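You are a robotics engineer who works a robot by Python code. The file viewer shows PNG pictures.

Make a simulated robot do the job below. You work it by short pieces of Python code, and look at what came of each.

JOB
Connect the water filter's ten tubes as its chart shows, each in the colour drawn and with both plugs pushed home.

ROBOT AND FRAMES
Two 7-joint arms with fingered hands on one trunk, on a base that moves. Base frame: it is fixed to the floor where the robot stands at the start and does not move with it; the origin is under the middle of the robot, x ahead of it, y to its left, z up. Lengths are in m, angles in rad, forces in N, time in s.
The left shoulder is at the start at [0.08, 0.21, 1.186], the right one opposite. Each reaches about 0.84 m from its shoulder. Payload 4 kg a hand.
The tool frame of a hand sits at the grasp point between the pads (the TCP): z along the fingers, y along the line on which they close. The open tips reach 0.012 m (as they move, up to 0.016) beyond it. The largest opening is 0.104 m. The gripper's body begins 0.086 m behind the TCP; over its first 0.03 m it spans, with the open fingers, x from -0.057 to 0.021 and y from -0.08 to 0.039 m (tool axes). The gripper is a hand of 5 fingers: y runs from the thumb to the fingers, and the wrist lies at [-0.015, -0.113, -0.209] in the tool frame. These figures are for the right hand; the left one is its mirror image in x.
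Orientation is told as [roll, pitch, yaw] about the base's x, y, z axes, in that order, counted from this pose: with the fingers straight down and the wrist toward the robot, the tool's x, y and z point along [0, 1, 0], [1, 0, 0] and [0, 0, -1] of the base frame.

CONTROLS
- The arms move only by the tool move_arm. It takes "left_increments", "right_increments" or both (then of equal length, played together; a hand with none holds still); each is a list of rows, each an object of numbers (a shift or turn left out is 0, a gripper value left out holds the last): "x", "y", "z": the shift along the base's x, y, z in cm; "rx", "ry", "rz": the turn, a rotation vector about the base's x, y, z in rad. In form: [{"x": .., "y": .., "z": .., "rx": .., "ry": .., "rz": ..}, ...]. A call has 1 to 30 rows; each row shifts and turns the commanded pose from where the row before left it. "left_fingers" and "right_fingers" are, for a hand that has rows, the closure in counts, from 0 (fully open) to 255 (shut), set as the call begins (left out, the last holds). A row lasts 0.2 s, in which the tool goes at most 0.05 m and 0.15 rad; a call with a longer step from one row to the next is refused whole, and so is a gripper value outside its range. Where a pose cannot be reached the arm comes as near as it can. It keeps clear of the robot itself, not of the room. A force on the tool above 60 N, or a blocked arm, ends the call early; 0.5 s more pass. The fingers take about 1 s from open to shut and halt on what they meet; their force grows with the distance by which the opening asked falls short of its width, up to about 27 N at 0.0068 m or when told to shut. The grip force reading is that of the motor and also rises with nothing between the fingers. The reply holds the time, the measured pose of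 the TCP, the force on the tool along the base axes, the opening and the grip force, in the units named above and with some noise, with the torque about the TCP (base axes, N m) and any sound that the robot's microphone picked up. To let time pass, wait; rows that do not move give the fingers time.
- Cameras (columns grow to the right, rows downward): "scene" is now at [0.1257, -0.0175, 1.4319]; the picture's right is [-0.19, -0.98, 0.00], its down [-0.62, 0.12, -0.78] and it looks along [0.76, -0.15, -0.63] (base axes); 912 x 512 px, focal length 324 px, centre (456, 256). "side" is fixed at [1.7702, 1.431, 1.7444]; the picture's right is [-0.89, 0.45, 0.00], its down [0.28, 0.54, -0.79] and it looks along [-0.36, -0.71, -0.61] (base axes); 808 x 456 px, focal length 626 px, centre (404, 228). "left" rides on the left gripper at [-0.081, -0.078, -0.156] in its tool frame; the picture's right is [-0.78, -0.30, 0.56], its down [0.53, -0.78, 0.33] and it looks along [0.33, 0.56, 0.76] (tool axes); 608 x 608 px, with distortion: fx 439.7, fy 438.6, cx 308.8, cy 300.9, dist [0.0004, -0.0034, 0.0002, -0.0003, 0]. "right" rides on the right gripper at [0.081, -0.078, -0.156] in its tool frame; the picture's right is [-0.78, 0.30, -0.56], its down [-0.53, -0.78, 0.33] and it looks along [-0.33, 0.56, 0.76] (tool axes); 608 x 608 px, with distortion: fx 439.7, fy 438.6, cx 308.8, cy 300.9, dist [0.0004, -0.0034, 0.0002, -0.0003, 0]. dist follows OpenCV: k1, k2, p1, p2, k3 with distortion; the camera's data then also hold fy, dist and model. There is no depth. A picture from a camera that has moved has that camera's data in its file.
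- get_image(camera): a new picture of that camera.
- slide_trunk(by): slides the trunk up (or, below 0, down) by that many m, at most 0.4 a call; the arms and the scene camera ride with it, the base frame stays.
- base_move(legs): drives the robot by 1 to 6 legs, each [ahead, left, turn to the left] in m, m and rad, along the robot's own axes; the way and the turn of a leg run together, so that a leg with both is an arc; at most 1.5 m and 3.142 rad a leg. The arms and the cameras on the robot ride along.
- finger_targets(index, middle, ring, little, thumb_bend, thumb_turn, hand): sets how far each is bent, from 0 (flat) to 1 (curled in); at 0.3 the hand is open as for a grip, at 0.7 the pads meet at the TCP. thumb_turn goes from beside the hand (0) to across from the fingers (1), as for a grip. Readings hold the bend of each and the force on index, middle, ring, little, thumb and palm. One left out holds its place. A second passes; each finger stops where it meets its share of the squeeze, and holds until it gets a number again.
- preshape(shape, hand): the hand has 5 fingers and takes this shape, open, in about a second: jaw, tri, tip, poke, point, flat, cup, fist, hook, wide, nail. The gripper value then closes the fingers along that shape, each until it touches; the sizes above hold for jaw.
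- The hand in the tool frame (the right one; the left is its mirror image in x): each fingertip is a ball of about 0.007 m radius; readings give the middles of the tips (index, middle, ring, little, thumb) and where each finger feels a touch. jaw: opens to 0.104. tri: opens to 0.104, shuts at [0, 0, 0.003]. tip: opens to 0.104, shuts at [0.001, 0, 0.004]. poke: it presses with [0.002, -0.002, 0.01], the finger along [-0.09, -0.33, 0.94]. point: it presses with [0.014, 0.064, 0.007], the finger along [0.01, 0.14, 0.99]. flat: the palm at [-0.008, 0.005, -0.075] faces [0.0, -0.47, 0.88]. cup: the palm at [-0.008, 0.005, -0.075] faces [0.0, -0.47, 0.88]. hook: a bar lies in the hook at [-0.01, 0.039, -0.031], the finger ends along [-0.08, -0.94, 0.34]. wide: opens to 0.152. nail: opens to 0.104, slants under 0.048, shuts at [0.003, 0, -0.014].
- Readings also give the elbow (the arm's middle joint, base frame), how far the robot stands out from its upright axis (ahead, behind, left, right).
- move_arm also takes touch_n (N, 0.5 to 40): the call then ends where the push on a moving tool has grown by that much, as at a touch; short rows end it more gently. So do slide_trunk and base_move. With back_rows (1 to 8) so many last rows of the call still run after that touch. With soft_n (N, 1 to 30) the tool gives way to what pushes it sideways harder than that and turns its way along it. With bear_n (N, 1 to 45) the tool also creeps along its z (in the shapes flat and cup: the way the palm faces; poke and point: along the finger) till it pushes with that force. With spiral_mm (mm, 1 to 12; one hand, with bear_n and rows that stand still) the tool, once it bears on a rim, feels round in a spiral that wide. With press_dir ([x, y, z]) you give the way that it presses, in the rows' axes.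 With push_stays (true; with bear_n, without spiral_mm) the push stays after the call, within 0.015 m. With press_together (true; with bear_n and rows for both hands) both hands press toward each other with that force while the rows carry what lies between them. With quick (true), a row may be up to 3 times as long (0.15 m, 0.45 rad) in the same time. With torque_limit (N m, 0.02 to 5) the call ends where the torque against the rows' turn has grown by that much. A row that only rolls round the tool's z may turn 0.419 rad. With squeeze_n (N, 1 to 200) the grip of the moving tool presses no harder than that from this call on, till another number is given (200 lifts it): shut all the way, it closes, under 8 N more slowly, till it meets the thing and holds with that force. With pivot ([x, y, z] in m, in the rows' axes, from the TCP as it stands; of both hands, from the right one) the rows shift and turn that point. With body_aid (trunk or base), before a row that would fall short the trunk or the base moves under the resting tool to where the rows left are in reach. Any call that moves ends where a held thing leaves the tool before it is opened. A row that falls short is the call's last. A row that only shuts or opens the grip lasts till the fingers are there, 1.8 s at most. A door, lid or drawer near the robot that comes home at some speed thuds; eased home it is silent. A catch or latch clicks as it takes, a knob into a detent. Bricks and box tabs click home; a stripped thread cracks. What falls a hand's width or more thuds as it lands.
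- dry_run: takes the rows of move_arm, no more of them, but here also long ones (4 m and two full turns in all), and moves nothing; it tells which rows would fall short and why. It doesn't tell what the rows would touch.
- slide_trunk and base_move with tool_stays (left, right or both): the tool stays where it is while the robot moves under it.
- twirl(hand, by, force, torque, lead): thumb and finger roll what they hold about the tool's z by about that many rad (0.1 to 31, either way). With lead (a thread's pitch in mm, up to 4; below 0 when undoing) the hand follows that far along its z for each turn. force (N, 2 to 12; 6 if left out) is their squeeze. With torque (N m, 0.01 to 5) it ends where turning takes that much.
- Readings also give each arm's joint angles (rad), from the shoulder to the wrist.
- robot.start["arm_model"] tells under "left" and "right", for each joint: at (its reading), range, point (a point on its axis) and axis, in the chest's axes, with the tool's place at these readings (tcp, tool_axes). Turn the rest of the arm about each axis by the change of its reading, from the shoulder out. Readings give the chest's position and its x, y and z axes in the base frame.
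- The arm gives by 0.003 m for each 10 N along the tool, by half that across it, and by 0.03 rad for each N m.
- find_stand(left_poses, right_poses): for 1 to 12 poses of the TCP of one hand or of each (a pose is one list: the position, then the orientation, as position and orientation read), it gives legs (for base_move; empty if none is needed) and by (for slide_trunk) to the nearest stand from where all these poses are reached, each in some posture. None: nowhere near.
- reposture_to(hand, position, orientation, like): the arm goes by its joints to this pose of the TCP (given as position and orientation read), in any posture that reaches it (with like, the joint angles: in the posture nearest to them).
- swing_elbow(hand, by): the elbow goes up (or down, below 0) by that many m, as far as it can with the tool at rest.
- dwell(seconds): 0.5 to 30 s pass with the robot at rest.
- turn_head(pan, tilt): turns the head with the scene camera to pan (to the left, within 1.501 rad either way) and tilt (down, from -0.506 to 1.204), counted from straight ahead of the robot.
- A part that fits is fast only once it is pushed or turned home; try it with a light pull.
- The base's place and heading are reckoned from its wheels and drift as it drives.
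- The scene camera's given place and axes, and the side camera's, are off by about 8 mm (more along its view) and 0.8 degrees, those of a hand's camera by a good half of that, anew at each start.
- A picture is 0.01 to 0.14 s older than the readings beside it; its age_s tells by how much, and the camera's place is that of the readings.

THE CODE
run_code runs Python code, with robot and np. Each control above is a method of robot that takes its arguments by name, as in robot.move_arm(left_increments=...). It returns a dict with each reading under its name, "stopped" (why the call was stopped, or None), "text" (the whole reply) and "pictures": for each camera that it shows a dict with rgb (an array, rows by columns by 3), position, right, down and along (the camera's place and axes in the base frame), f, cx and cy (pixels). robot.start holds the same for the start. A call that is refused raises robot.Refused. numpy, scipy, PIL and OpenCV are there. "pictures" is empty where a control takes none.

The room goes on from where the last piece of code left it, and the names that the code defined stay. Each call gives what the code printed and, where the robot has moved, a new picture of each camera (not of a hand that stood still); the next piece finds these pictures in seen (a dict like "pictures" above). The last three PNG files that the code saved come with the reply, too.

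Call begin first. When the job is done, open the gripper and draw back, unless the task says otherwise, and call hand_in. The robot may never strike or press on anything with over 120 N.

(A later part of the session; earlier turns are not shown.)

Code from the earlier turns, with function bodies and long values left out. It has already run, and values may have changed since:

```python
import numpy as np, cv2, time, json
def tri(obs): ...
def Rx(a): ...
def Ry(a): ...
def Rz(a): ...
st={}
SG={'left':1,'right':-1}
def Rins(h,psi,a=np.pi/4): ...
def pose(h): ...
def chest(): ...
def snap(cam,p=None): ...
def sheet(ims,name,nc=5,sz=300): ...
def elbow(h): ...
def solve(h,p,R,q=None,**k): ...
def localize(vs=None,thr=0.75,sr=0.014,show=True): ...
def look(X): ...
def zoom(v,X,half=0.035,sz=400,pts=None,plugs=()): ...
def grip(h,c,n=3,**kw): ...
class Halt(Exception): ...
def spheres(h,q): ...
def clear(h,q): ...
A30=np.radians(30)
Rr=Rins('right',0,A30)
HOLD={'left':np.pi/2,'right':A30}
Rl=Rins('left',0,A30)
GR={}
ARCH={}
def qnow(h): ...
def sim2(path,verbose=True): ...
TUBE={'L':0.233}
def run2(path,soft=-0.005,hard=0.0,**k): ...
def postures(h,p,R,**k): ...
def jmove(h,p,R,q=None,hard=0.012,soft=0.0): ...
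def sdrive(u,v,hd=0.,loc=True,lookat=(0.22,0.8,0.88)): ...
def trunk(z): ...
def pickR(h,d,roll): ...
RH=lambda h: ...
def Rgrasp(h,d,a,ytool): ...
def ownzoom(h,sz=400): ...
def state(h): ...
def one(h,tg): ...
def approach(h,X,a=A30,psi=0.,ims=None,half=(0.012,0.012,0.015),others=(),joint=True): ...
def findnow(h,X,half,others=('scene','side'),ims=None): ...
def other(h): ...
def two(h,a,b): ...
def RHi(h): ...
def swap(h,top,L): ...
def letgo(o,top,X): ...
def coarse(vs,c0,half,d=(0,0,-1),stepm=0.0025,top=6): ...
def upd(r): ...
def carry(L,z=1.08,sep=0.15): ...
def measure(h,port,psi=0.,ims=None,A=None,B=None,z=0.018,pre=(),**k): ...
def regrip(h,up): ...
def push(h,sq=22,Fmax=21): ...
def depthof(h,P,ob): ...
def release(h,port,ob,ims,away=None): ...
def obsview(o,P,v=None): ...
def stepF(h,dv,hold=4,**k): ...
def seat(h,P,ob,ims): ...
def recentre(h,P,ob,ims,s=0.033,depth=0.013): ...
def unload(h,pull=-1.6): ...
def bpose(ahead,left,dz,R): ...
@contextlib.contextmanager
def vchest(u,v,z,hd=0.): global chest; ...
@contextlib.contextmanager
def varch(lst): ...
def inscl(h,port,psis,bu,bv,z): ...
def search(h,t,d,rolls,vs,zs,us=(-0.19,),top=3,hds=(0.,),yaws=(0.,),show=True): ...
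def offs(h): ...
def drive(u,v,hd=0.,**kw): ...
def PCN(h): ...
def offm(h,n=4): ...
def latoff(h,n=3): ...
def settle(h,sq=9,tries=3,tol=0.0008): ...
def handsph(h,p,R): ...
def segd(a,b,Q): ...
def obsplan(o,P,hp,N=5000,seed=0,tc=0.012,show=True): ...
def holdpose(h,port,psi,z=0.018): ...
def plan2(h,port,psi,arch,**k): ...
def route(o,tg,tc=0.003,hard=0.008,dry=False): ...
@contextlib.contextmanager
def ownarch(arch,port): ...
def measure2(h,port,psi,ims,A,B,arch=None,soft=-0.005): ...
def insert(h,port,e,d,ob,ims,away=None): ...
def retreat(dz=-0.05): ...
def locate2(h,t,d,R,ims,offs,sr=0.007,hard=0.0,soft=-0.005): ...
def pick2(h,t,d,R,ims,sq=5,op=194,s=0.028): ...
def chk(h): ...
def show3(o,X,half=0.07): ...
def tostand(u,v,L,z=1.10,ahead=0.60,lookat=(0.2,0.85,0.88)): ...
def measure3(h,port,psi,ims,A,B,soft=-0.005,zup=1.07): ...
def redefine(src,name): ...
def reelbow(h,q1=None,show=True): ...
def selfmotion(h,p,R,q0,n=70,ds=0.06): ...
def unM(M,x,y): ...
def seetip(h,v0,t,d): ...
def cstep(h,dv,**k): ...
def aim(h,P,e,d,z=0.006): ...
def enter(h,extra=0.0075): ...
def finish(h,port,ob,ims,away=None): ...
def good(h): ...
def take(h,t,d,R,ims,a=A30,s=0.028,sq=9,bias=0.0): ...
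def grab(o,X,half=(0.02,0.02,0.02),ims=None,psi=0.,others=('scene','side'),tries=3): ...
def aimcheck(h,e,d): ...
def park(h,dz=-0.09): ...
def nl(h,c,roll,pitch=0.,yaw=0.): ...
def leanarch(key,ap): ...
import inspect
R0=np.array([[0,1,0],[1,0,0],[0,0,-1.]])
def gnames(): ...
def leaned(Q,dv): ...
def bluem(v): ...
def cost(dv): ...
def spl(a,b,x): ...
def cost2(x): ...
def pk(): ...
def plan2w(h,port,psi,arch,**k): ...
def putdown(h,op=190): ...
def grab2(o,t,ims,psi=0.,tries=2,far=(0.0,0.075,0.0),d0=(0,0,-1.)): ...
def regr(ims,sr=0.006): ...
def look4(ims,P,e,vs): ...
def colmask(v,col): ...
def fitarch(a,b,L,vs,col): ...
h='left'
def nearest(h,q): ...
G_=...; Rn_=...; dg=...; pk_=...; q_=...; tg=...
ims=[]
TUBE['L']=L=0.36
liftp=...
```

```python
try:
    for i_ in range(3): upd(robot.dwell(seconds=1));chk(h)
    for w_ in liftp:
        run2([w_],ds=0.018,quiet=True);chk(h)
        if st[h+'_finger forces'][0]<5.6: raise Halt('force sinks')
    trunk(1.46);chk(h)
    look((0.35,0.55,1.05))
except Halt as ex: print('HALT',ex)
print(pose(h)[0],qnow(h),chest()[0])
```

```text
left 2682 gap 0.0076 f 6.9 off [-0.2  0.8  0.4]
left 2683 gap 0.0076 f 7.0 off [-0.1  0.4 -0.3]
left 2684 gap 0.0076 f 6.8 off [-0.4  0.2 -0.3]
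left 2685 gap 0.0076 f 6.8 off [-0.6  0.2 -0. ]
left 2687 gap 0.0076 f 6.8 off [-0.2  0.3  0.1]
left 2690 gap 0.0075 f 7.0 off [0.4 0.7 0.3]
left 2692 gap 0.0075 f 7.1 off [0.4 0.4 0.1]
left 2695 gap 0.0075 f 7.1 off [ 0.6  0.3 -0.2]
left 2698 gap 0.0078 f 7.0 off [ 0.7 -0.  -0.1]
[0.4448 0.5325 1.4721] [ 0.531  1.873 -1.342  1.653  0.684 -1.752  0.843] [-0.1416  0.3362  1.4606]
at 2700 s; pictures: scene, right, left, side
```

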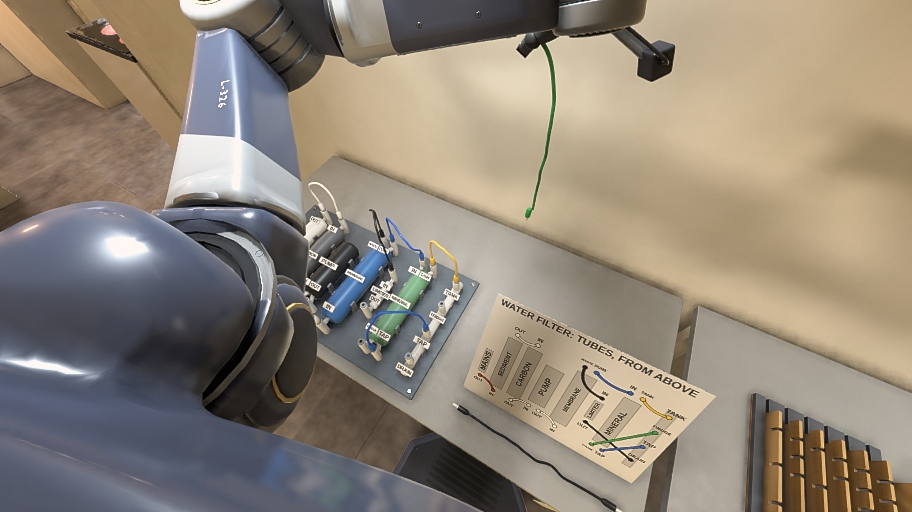

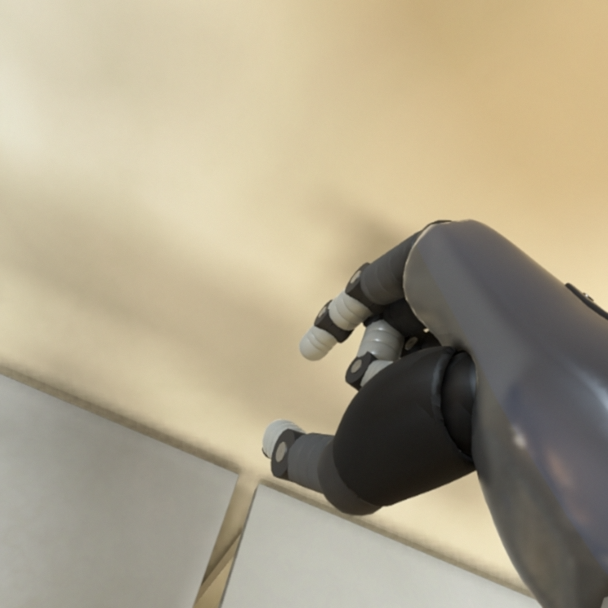

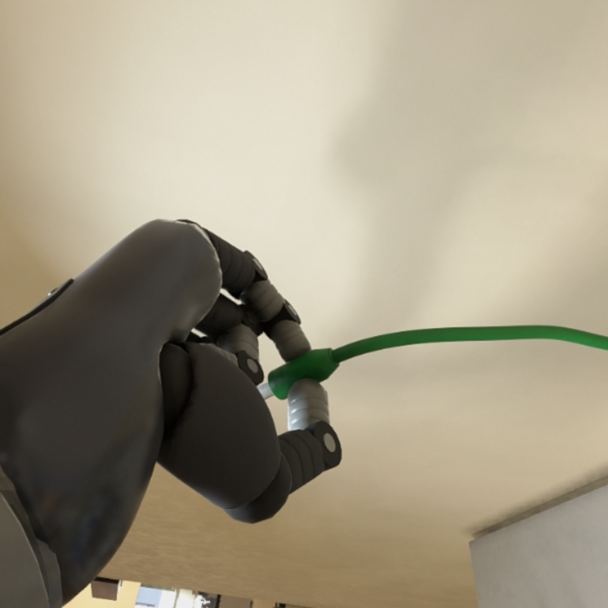

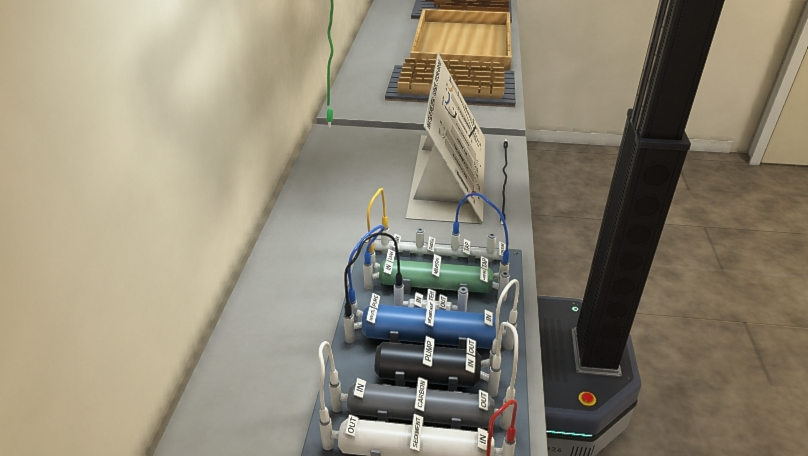

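```python
redefine(inspect.getsource(localize).replace("if len(ob)<4:","if len(ob)<min(3,len(PW)-len(USED)):"),'localize')
h,o='left','right'
try:
    sdrive(-0.35,0.75,0,lookat=(0.15,0.72,0.88));chk(h)
    run2([nl(h,(0.18,0.88,1.48),-0.6,0.4,0),nl(h,(0.18,0.88,1.44),-0.6,0.4,0)],ds=0.015,quiet=True);chk(h)
    look((0.2,0.80,1.02))
    X=np.array([0.21,0.825,1.025])
    grip(o,165)
    Rt=Rins(o,0,A30)
    jmove(o,X+[-0.012,-0.09,0.035],Rt)
    upd(robot.dwell(seconds=5));chk(h)
    vs=show3(o,X)
except Halt as ex: print('HALT',ex)
print(qnow(o),clear(o,qnow(o)))
```

```text
loc 4 [ 0.0017 -0.0013  0.0032] med px 0.05 out 0
base [-0.3505  0.7534 -0.0056] chest z 1.46
left 2710 gap 0.0071 f 6.6 off [-0.4 -0.2  0.3]
left 2715 gap 0.0071 f 6.7 off [-0.3  0.7  0.3]
left 2728 gap 0.0071 f 6.7 off [ 0.3  0.4 -0.4]
[ 0.635  0.614 -1.337  1.435  0.513 -0.787  0.876] [0.2619 0.1759 0.2082 0.4235 0.0705]
at 2727 s; pictures: scene, right, left, side, a.png
```

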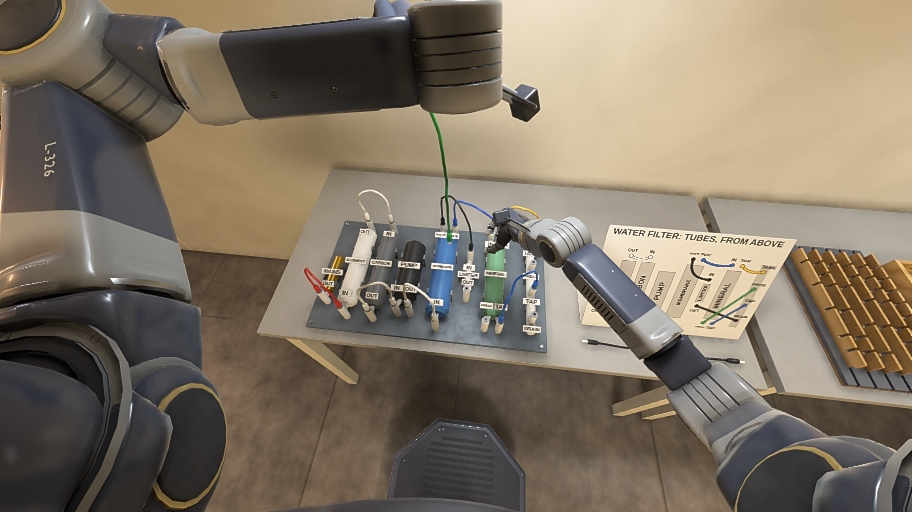

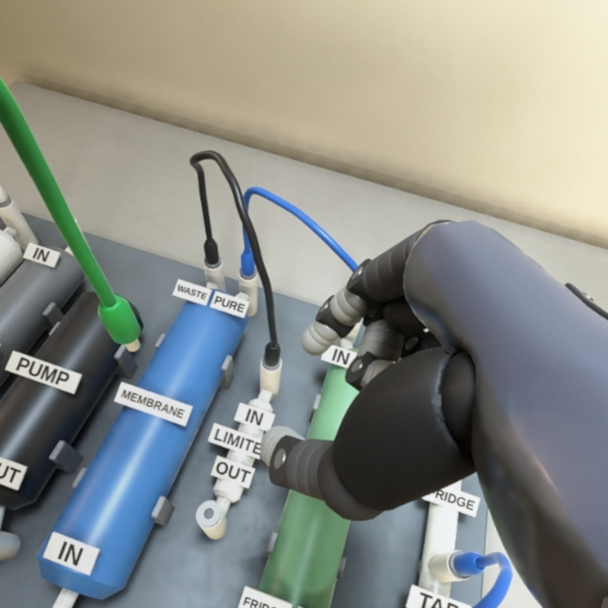

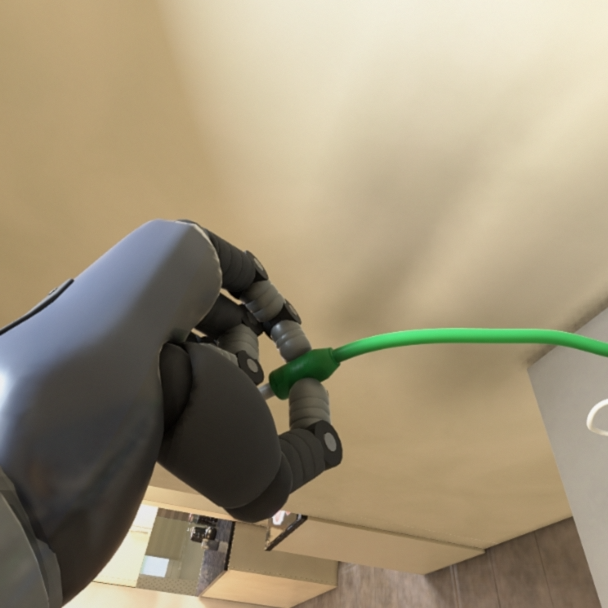

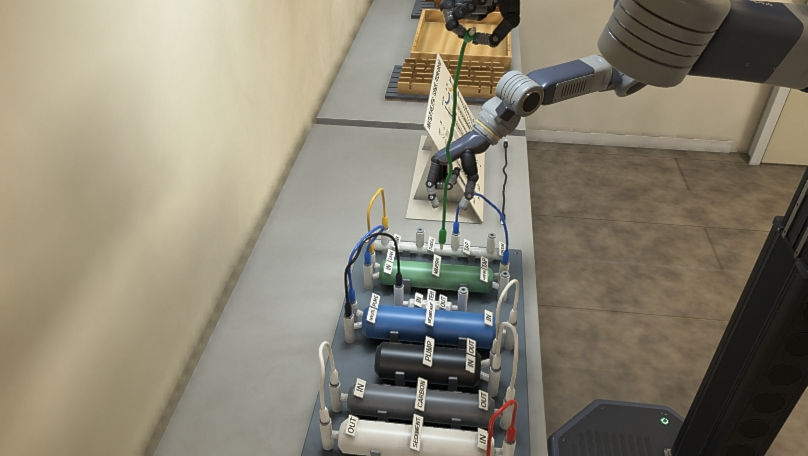

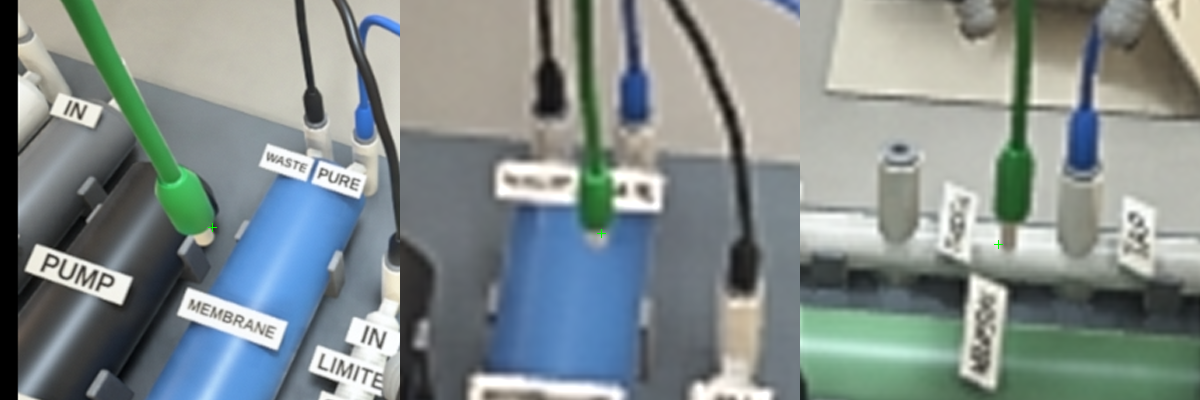

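```python
ims=[]
try:
    upd(robot.dwell(seconds=4))
    grab(o,X+[-0.004,0.001,-0.002],(0.008,0.008,0.008),ims)
    good(o);chk(h)
except Halt as ex: print('HALT',ex)
sheet(ims,'a.png',5,300)
```

```text
hanging [0.2056 0.8254 1.0249] [ 0.0133 -0.0161 -0.9998] 0.46
hanging [0.2068 0.8253 1.0253] [ 0.035   0.0021 -0.9994] 0.44
 err mm [-2.9  1.   0.3] lat 1.0 0.35
 err mm [ 1.4 -0.5 -1.3] lat -0.5 0.39
right 2739 gap 0.0075 ff 4.7 4.7 touch [[0.0011, 0.0052, 0.0044], [0.001, -0.0086, 0.0032]]
right 2740 gap 0.0053 ff 8.9 8.7 touch [[0.0004, 0.0039, 0.0047], [0.0013, -0.0084, 0.0042]]
  lat by tips 1.1 by pc 1.0 gap 0.0052 9.0
retry: missed
hanging [0.2058 0.8316 1.0207] [ 0.0381  0.0303 -0.9988] 0.43
 err mm [-0.6 -1.8  2.7] lat -1.7 0.41
 err mm [ 0.6 -0.4  1.4] lat -0.3 0.43
right 2756 gap 0.0066 ff 4.4 4.4 touch [[0.0011, 0.0065, 0.0033], [-0.0001, -0.0066, 0.003]]
right 2757 gap 0.0062 ff 9.0 9.0 touch [[0.0009, 0.0056, 0.0041], [0.0006, -0.0072, 0.0033]]
  lat by tips 0.1 by pc 0.1 gap 0.0050 9.1
right 2758 gap 0.005 ff 9.1 9.1 touch [[0.0005, 0.0067, 0.0042], [0.0006, -0.0067, 0.0026]]
  lat by tips -0.3 by pc -0.2 gap 0.0050 9.1
left 2759 gap 0.007 f 6.8 off [-0.1 -0.4  0.8]
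at 2759 s; pictures: scene, right, side, a.png
```

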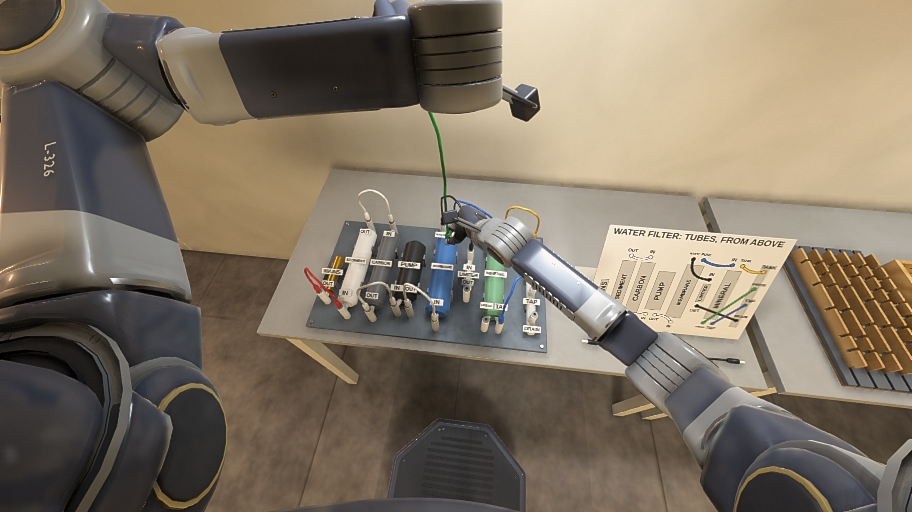

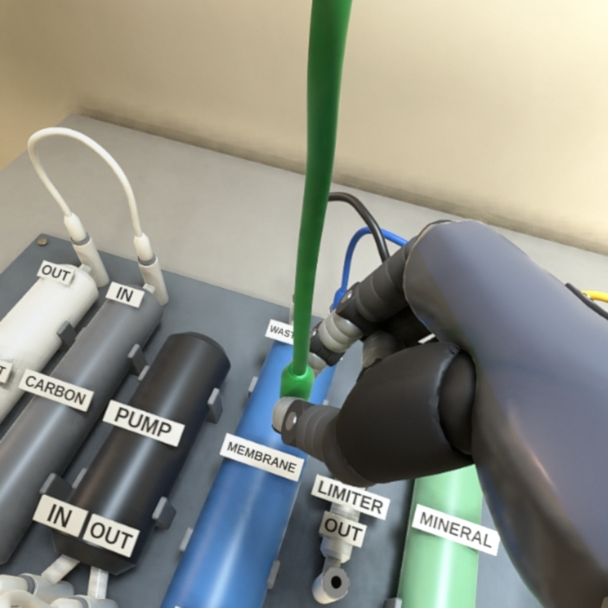

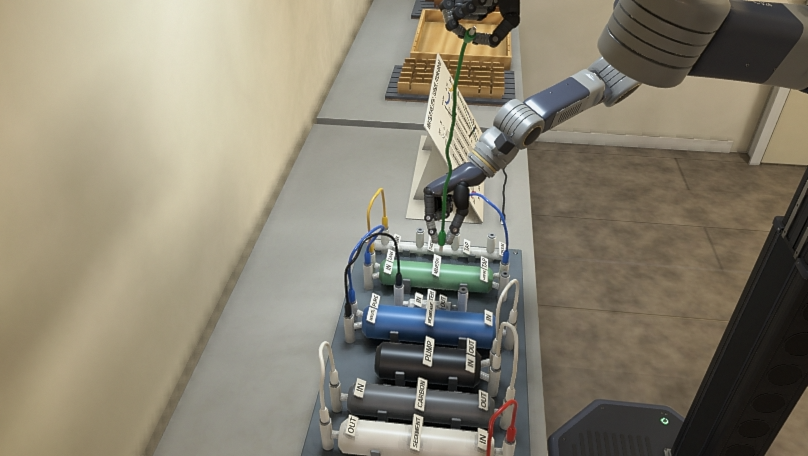

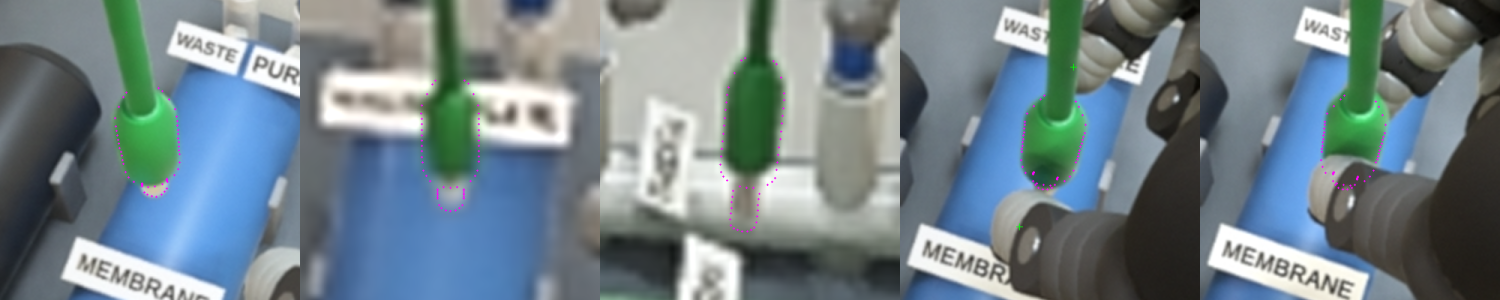

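```python
top=np.array([0.21,0.74,1.385]);X=top+[-0.02,0.11,-(L-0.008)]
try:
    sp=swap('right',top,L);sim2(sp)
    for w_ in sp:
        run2([w_],ds=0.02,quiet=True);chk('right');chk('left')
    good('right')
    letgo('left',top,X)
    upd(robot.dwell(seconds=10));chk('right')
    vs=show3('left',X)
except Halt as ex: print('HALT',ex)
```

```text
ik 0.0000 arms 0.078 tab/filt/chart/wall/tubes [0.288 0.202 0.27  0.41  0.091] span 0.291
ik 0.0000 arms 0.075 tab/filt/chart/wall/tubes [0.26  0.174 0.317 0.41  0.103] span 0.309
right 2762 gap 0.0043 f 9.0 off [-0.3 -0.1  1.2]
left 2762 gap 0.007 f 6.9 off [0.5 0.1 0.3]
right 2765 gap 0.0042 f 9.0 off [-0.2 -0.   0.9]
left 2765 gap 0.007 f 6.8 off [ 0.2  0.  -0.2]
  lat by tips -0.3 by pc -0.0 gap 0.0057 9.9
right 2786 gap 0.0051 f 9.0 off [-0.4  0.1  1.4]
at 2789 s; pictures: scene, right, left, side, a.png
```

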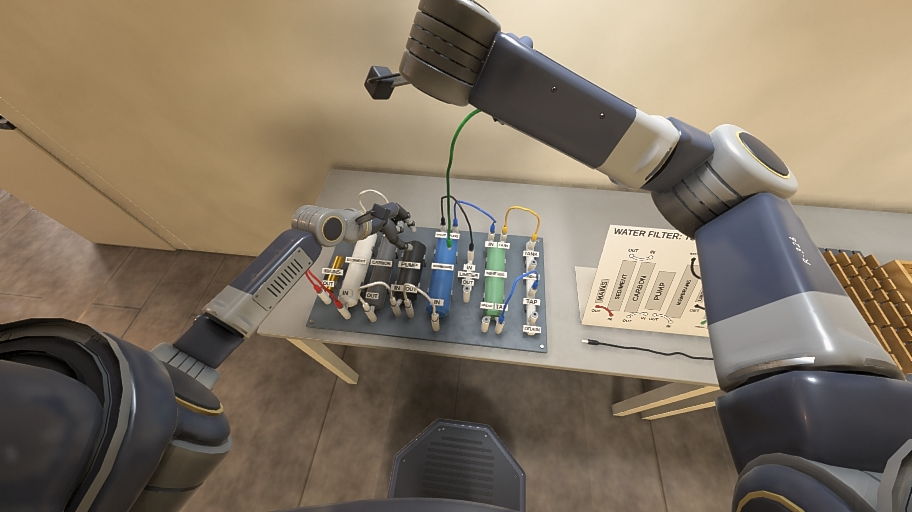

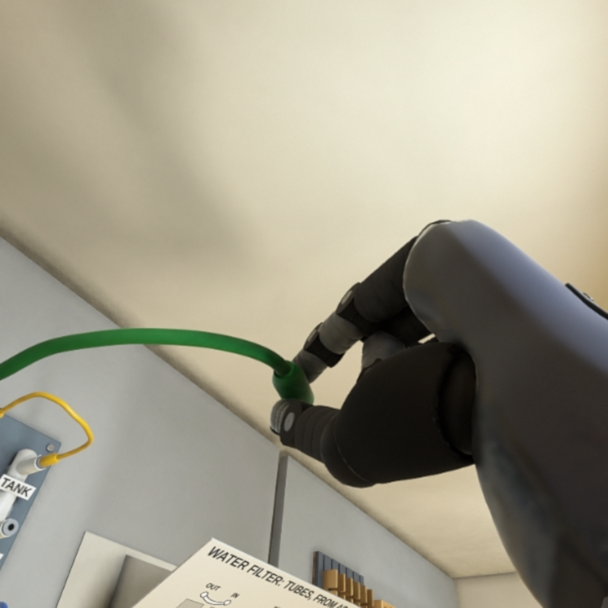

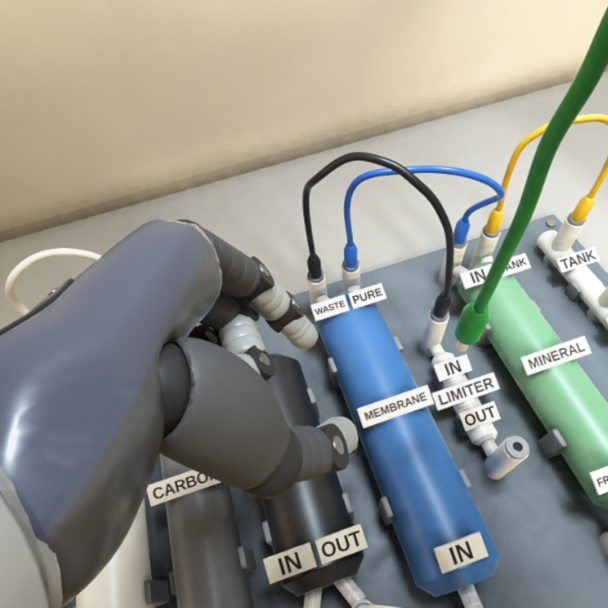

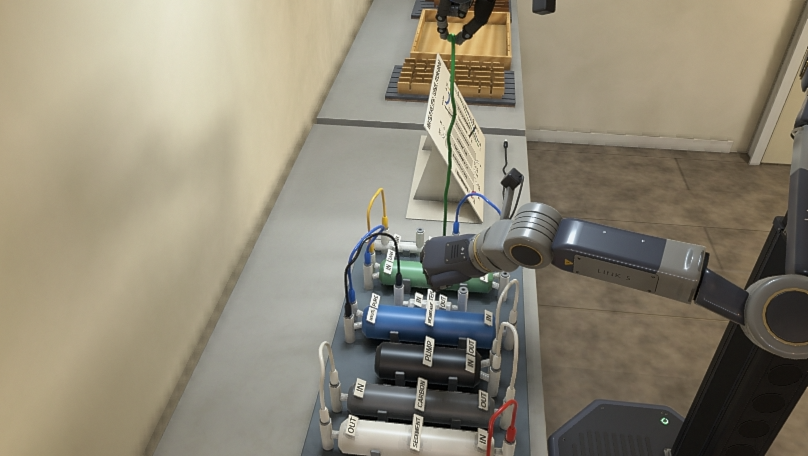

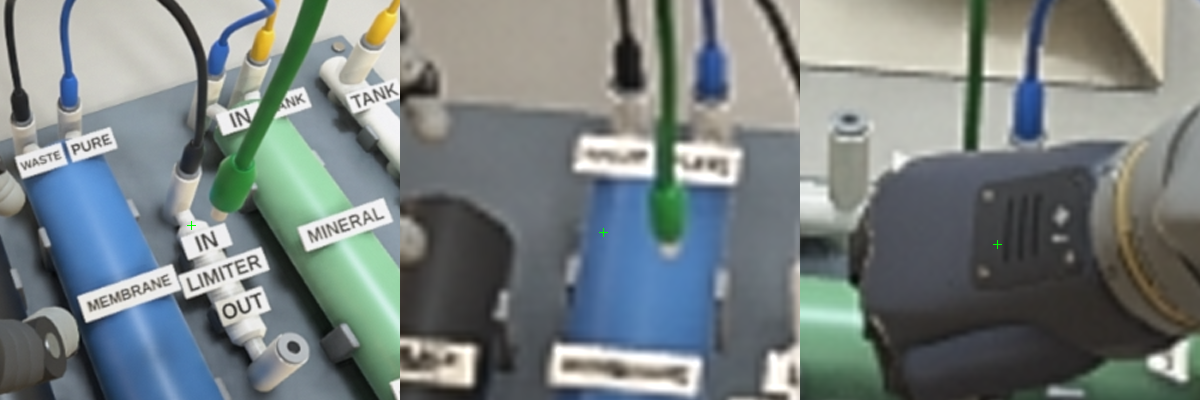

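```python
Xt,res=tri([(vs[0],*unM(vs[0]['_M'],217,217)),(vs[1],*unM(vs[1]['_M'],268,250))]);print(Xt,res)
ims=[]
try:
    grab2('left',Xt,ims)
    good('left');chk('right')
except Halt as ex: print('HALT',ex)
sheet(ims,'a.png',5,300)
```

```text
[0.2002 0.8287 1.0087] [0.0008, 0.0008]
hanging [0.2135 0.8213 0.9904] [ 0.0257  0.003  -0.9997] 0.39
 err mm [0.3 2.4 0.6] lat -2.4 0.37
 err mm [-0.8 -2.4 -0.8] lat 2.4 0.34
 err mm [-1.2 -0.1  2.1] lat 0.1 0.35
left 2821 gap 0.0 ff 0.0 0.0 touch []
retry: not held
hanging [0.2125 0.8174 0.993 ] [ 0.0604 -0.0078 -0.9981] 0.33
 err mm [ 0.7 -2.3 -0. ] lat 2.3 0.36
 err mm [-0.7 -0.4  0.2] lat 0.4 0.39
left 2846 gap 0.0038 ff 5.1 5.1 touch [[-0.0014, 0.0073, 0.0047], [0.0001, -0.0065, 0.0041]]
left 2847 gap 0.0035 ff 9.6 9.6 touch [[-0.0007, 0.0074, 0.0051], [-0.0003, -0.0057, 0.0039]]
  lat by tips 0.3 by pc 0.5 gap 0.0035 9.6
left 2850 gap 0.0035 ff 9.6 9.5 touch [[-0.0011, 0.007, 0.0037], [-0.0004, -0.0062, 0.004]]
  lat by tips 0.2 by pc 0.3 gap 0.0035 9.6
right 2851 gap 0.0054 f 9.4 off [0.8 1.  0.6]
at 2851 s; pictures: scene, left, side, a.png
```

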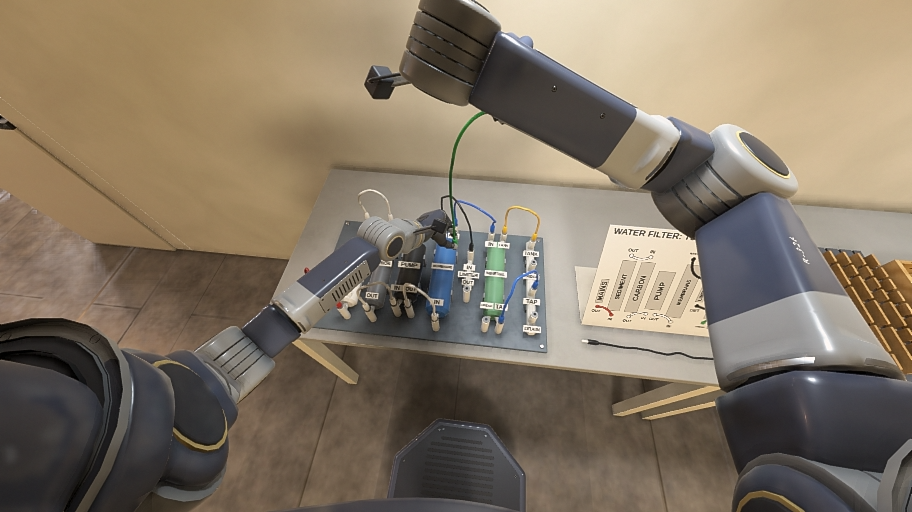

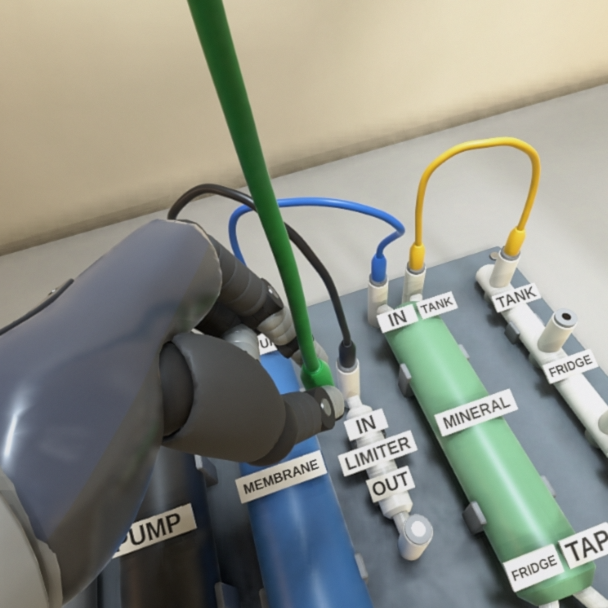

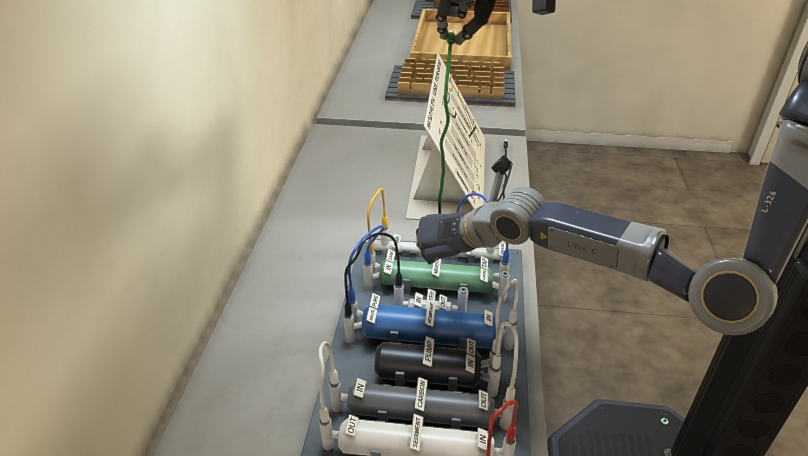

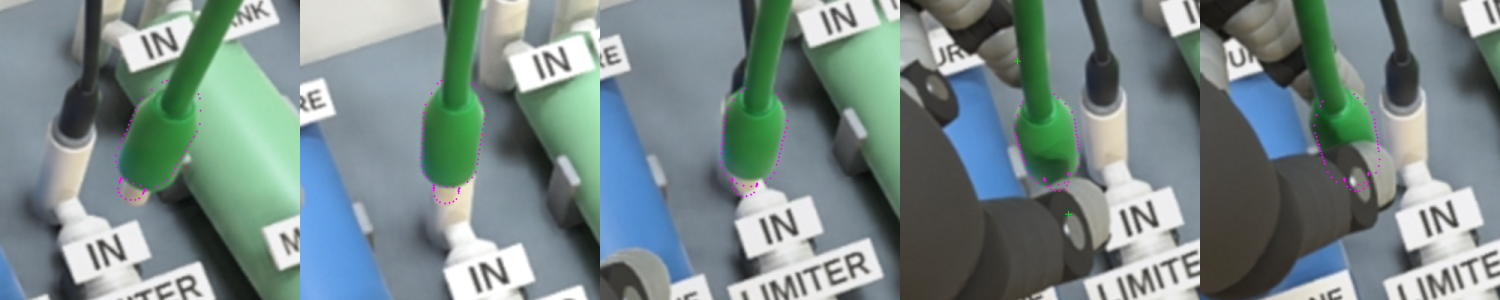

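```python
ims=[]
try:
    TUBE['L']=0.42
    pl_,Rl_=pose('left');pr_,Rr_=pose('right')
    run2([((pl_+[-0.01,0.02,0.04],Rl_),(pr_+[0,0,-0.03],Rr_))],ds=0.02,quiet=True)
    TUBE['L']=L
    carry(L,z=1.14)
    c=(pose('left')[0]+pose('right')[0])/2
    run2([((c+[0,0.065,0],Rz(-0.2)@Rl),(c-[0,0.065,0],Rz(0.2)@Rr))],ds=0.02,hold=3,quiet=True)
    for hh in SG: chk(hh)
    for hh in SG:
        p_,R_=pose(hh);t0=p_+R_@GR[hh][0];d0=R_@GR[hh][1]
        ims+=[zoom(v,t0-0.022*d0,half=0.045,plugs=[(t0,d0)]) for v in (snap(other(hh)),snap(hh))]
except Halt as ex: print('HALT',ex)
TUBE['L']=L
sheet(ims,'a.png',4,400)
```

```text
left 2858 gap 0.0045 f 9.9 off [-0.4  2.   0.4]
right 2858 gap 0.0054 f 9.2 off [0.2 0.9 0.1]
at 2859 s; pictures: scene, right, left, side, a.png
```

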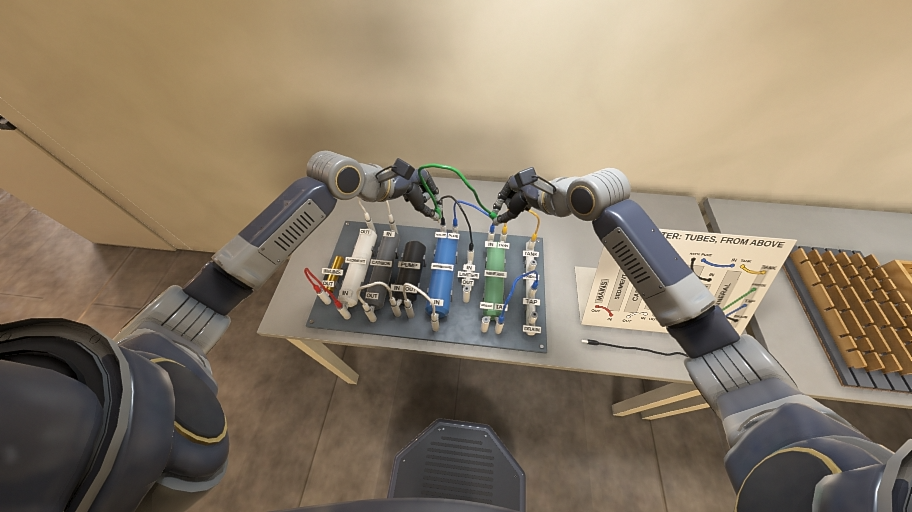

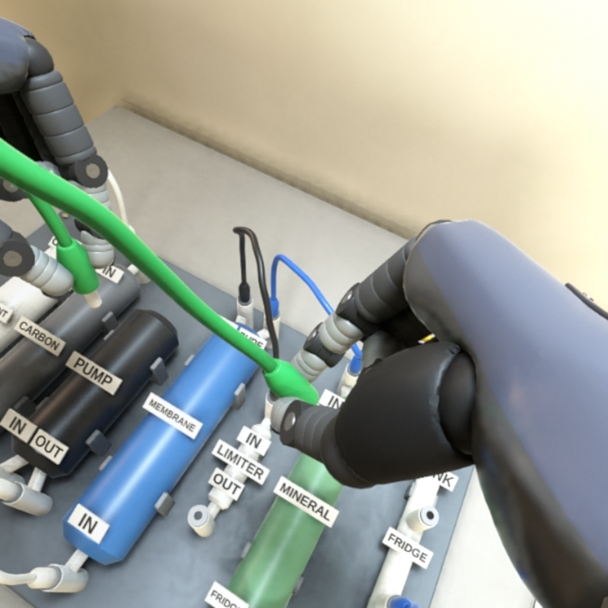

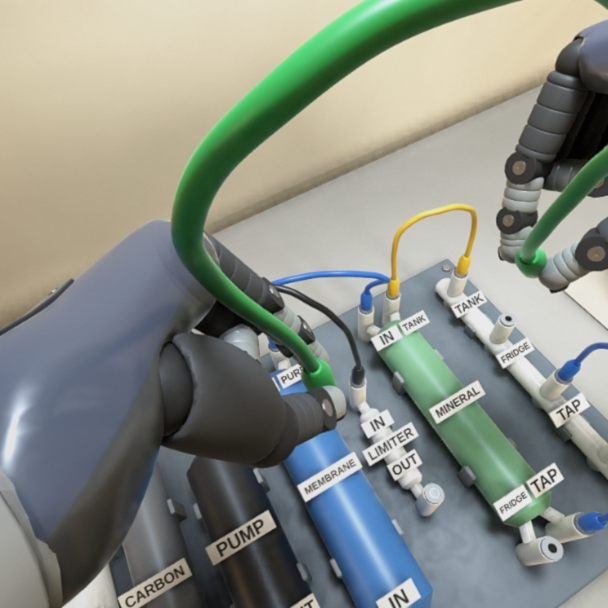

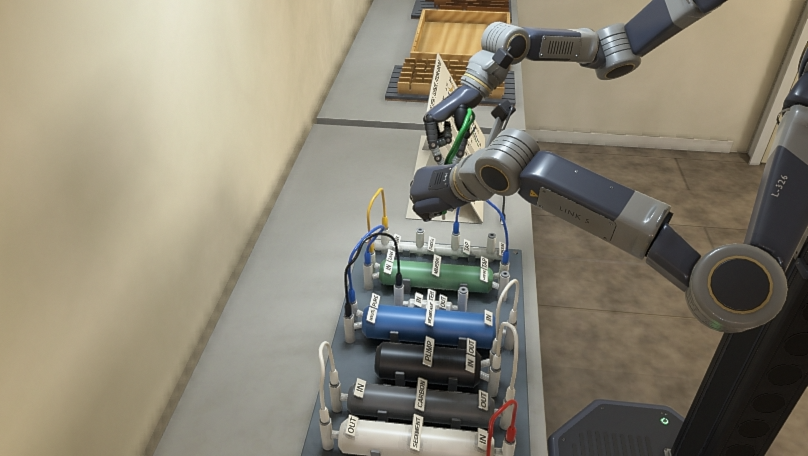

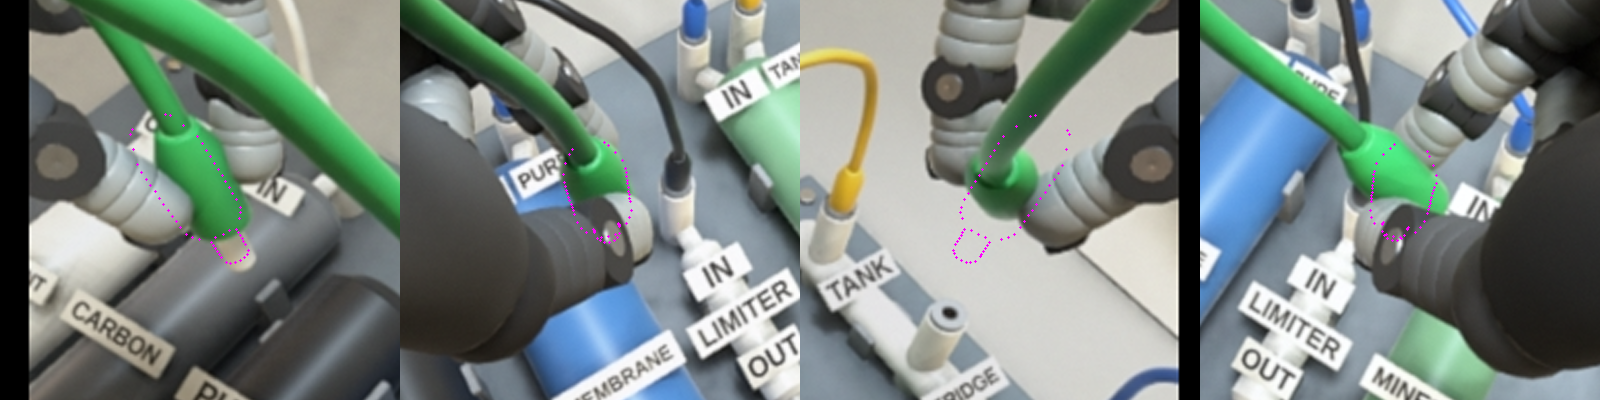

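```python
top=np.array([0.21,0.91,1.385]);X=top+[-0.01,-0.105,-(L+0.0)]
RH7=Ry(-0.35)@Rx(SG['left']*0.7)@R0
try:
    good('left')
    sp=swap('left',top,L)[:1]+[two('left',(top,RH7),(X+[0,0.005,0.04],Rx(0.95)@R0))]
    sp[1]=two('left',(top,RH7),(X+[0,0.005,0.04],Rins('right',0,0.95)))
    TUBE['L']=0.39
    sim2(sp)
    for w_ in sp:
        run2([w_],ds=0.02,quiet=True);chk('right');chk('left')
    TUBE['L']=L
    grip('right',165,n=3);HOLD['right']=None
    run2([one('right',(X+[-0.005,-0.075,0.03],Rins('right',0,A30)))],ds=0.015,hold=10,quiet=True)
    chk('left')
    vs=show3('right',X)
except Halt as ex: print('HALT',ex)
TUBE['L']=L
```

```text
lat by tips 0.5 by pc 1.2 gap 0.0045 9.9
ik 0.0000 arms 0.096 tab/filt/chart/wall/tubes [0.374 0.288 0.246 0.41  0.17 ] span 0.174
ik 0.0000 arms 0.051 tab/filt/chart/wall/tubes [0.241 0.155 0.231 0.412 0.073] span 0.320
right 2861 gap 0.006 f 9.8 off [1.1 0.  0.3]
left 2861 gap 0.0045 f 9.9 off [-0.4  0.5  0.2]
right 2865 gap 0.0041 f 9.6 off [-0.5  0.8 -0. ]
left 2865 gap 0.0045 f 9.8 off [-0.6  0.7  0.5]
left 2870 gap 0.0048 f 9.8 off [0.3 1.2 0.6]
at 2870 s; pictures: scene, right, left, side, a.png
```

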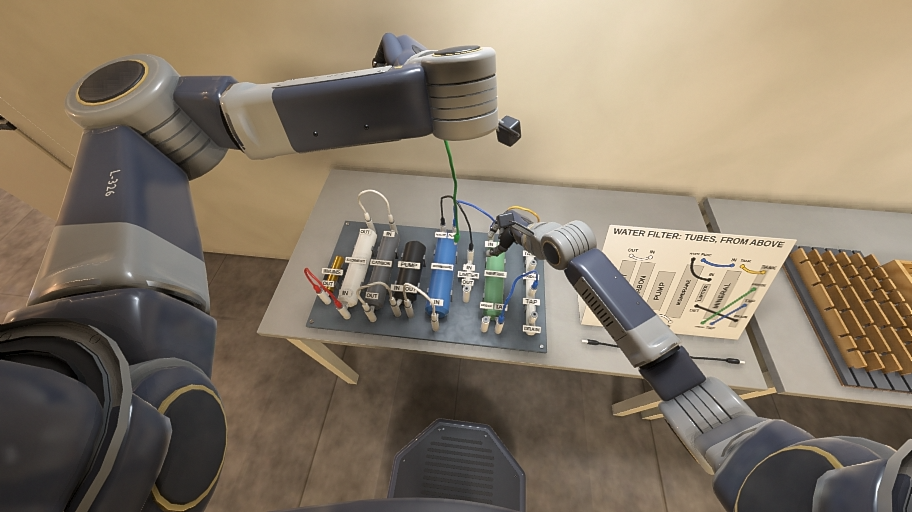

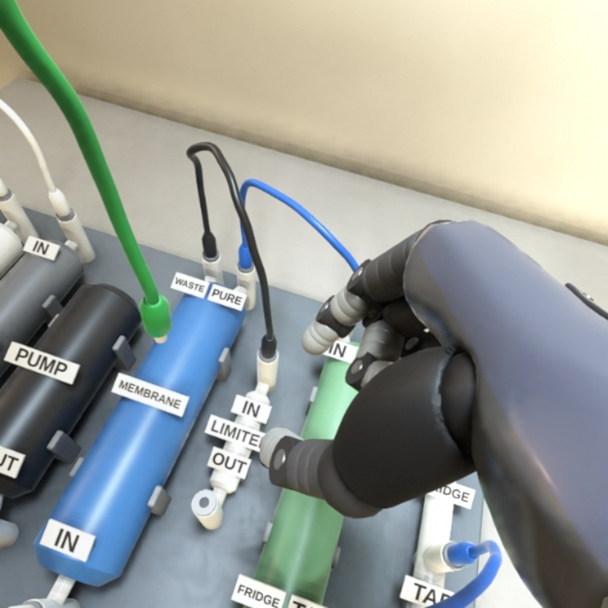

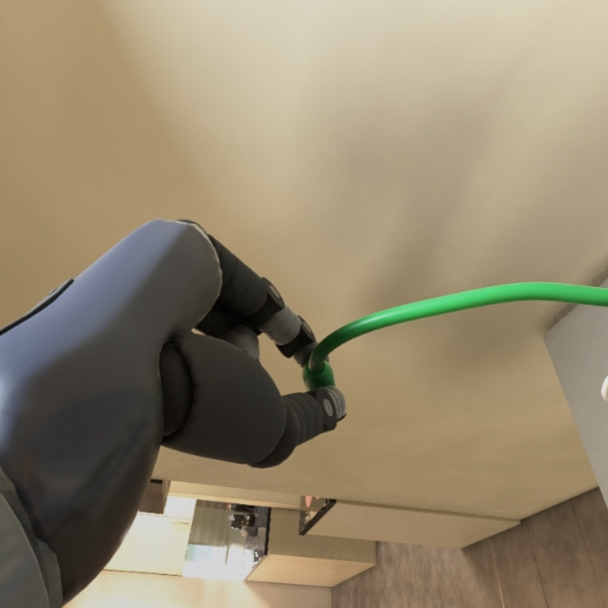

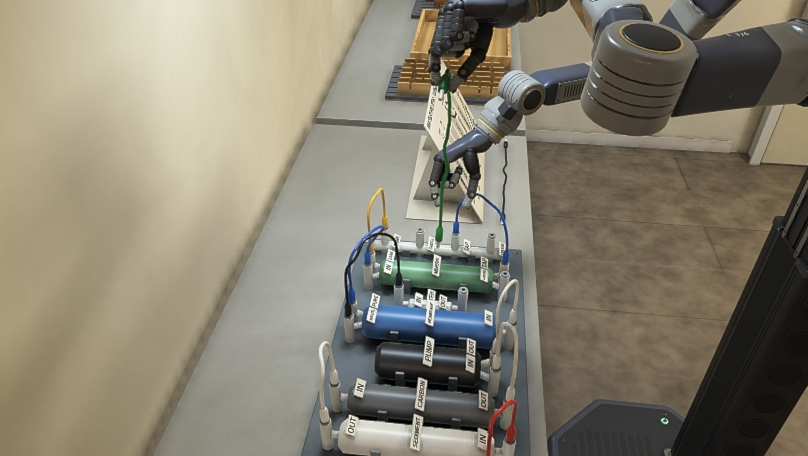

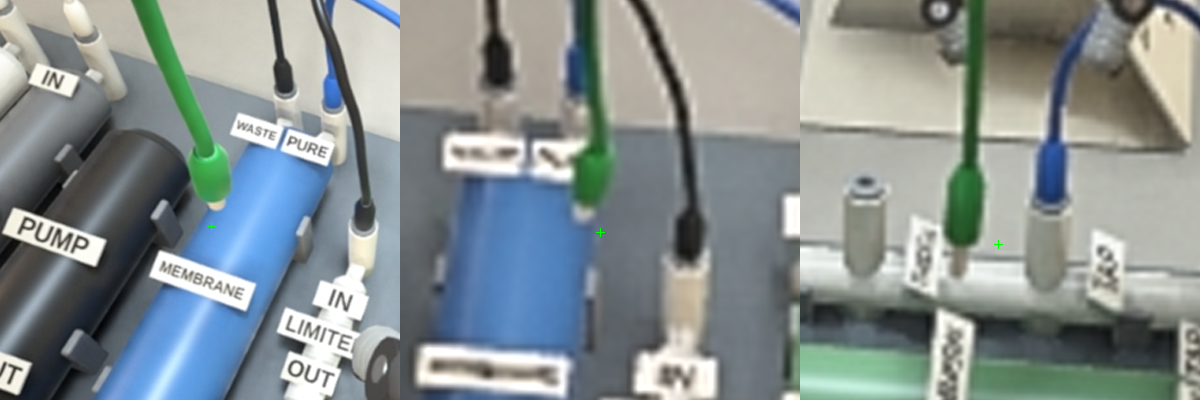

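```python
ims=[]
try:
    upd(robot.dwell(seconds=4))
    grab('right',X+[0.014,0.004,-0.007],(0.008,0.01,0.008),ims)
    good('right');chk('left')
except Halt as ex: print('HALT',ex)
sheet(ims,'a.png',5,300)
```

```text
hanging [0.2132 0.8117 1.0158] [ 0.0345  0.1007 -0.9943] 0.46
hanging [0.2119 0.8127 1.0156] [ 0.0082  0.106  -0.9943] 0.46
 err mm [2.  0.6 4.1] lat 1.0 0.37
 err mm [-1.5  1.2  1.1] lat 1.3 0.38
 err mm [-2.3 -0.7 -0.3] lat -0.7 0.41
 err mm [ 1.7  1.  -1. ] lat 0.9 0.43
right 2882 gap 0.0073 ff 3.7 3.8 touch [[0.0022, 0.0059, 0.0054], [0.0025, -0.0071, 0.0041]]
right 2883 gap 0.0072 ff 8.2 8.0 touch [[0.002, 0.0076, 0.0058], [0.002, -0.0064, 0.0037]]
  lat by tips 2.2 by pc 1.9 gap 0.0076 8.5
  lat by tips 1.6 by pc 1.5 gap 0.0069 4.0
  lat by tips -0.4 by pc -1.1 gap 0.0081 8.2
right 2897 gap 0.0081 ff 8.2 7.8 touch [[-0.0008, 0.0064, 0.0036], [-0.0006, -0.0061, 0.0022]]
  lat by tips -0.6 by pc -1.2 gap 0.0081 8.3
left 2898 gap 0.0039 f 9.2 off [ 0.5  1.1 -0.1]
at 2898 s; pictures: scene, right, side, a.png
```

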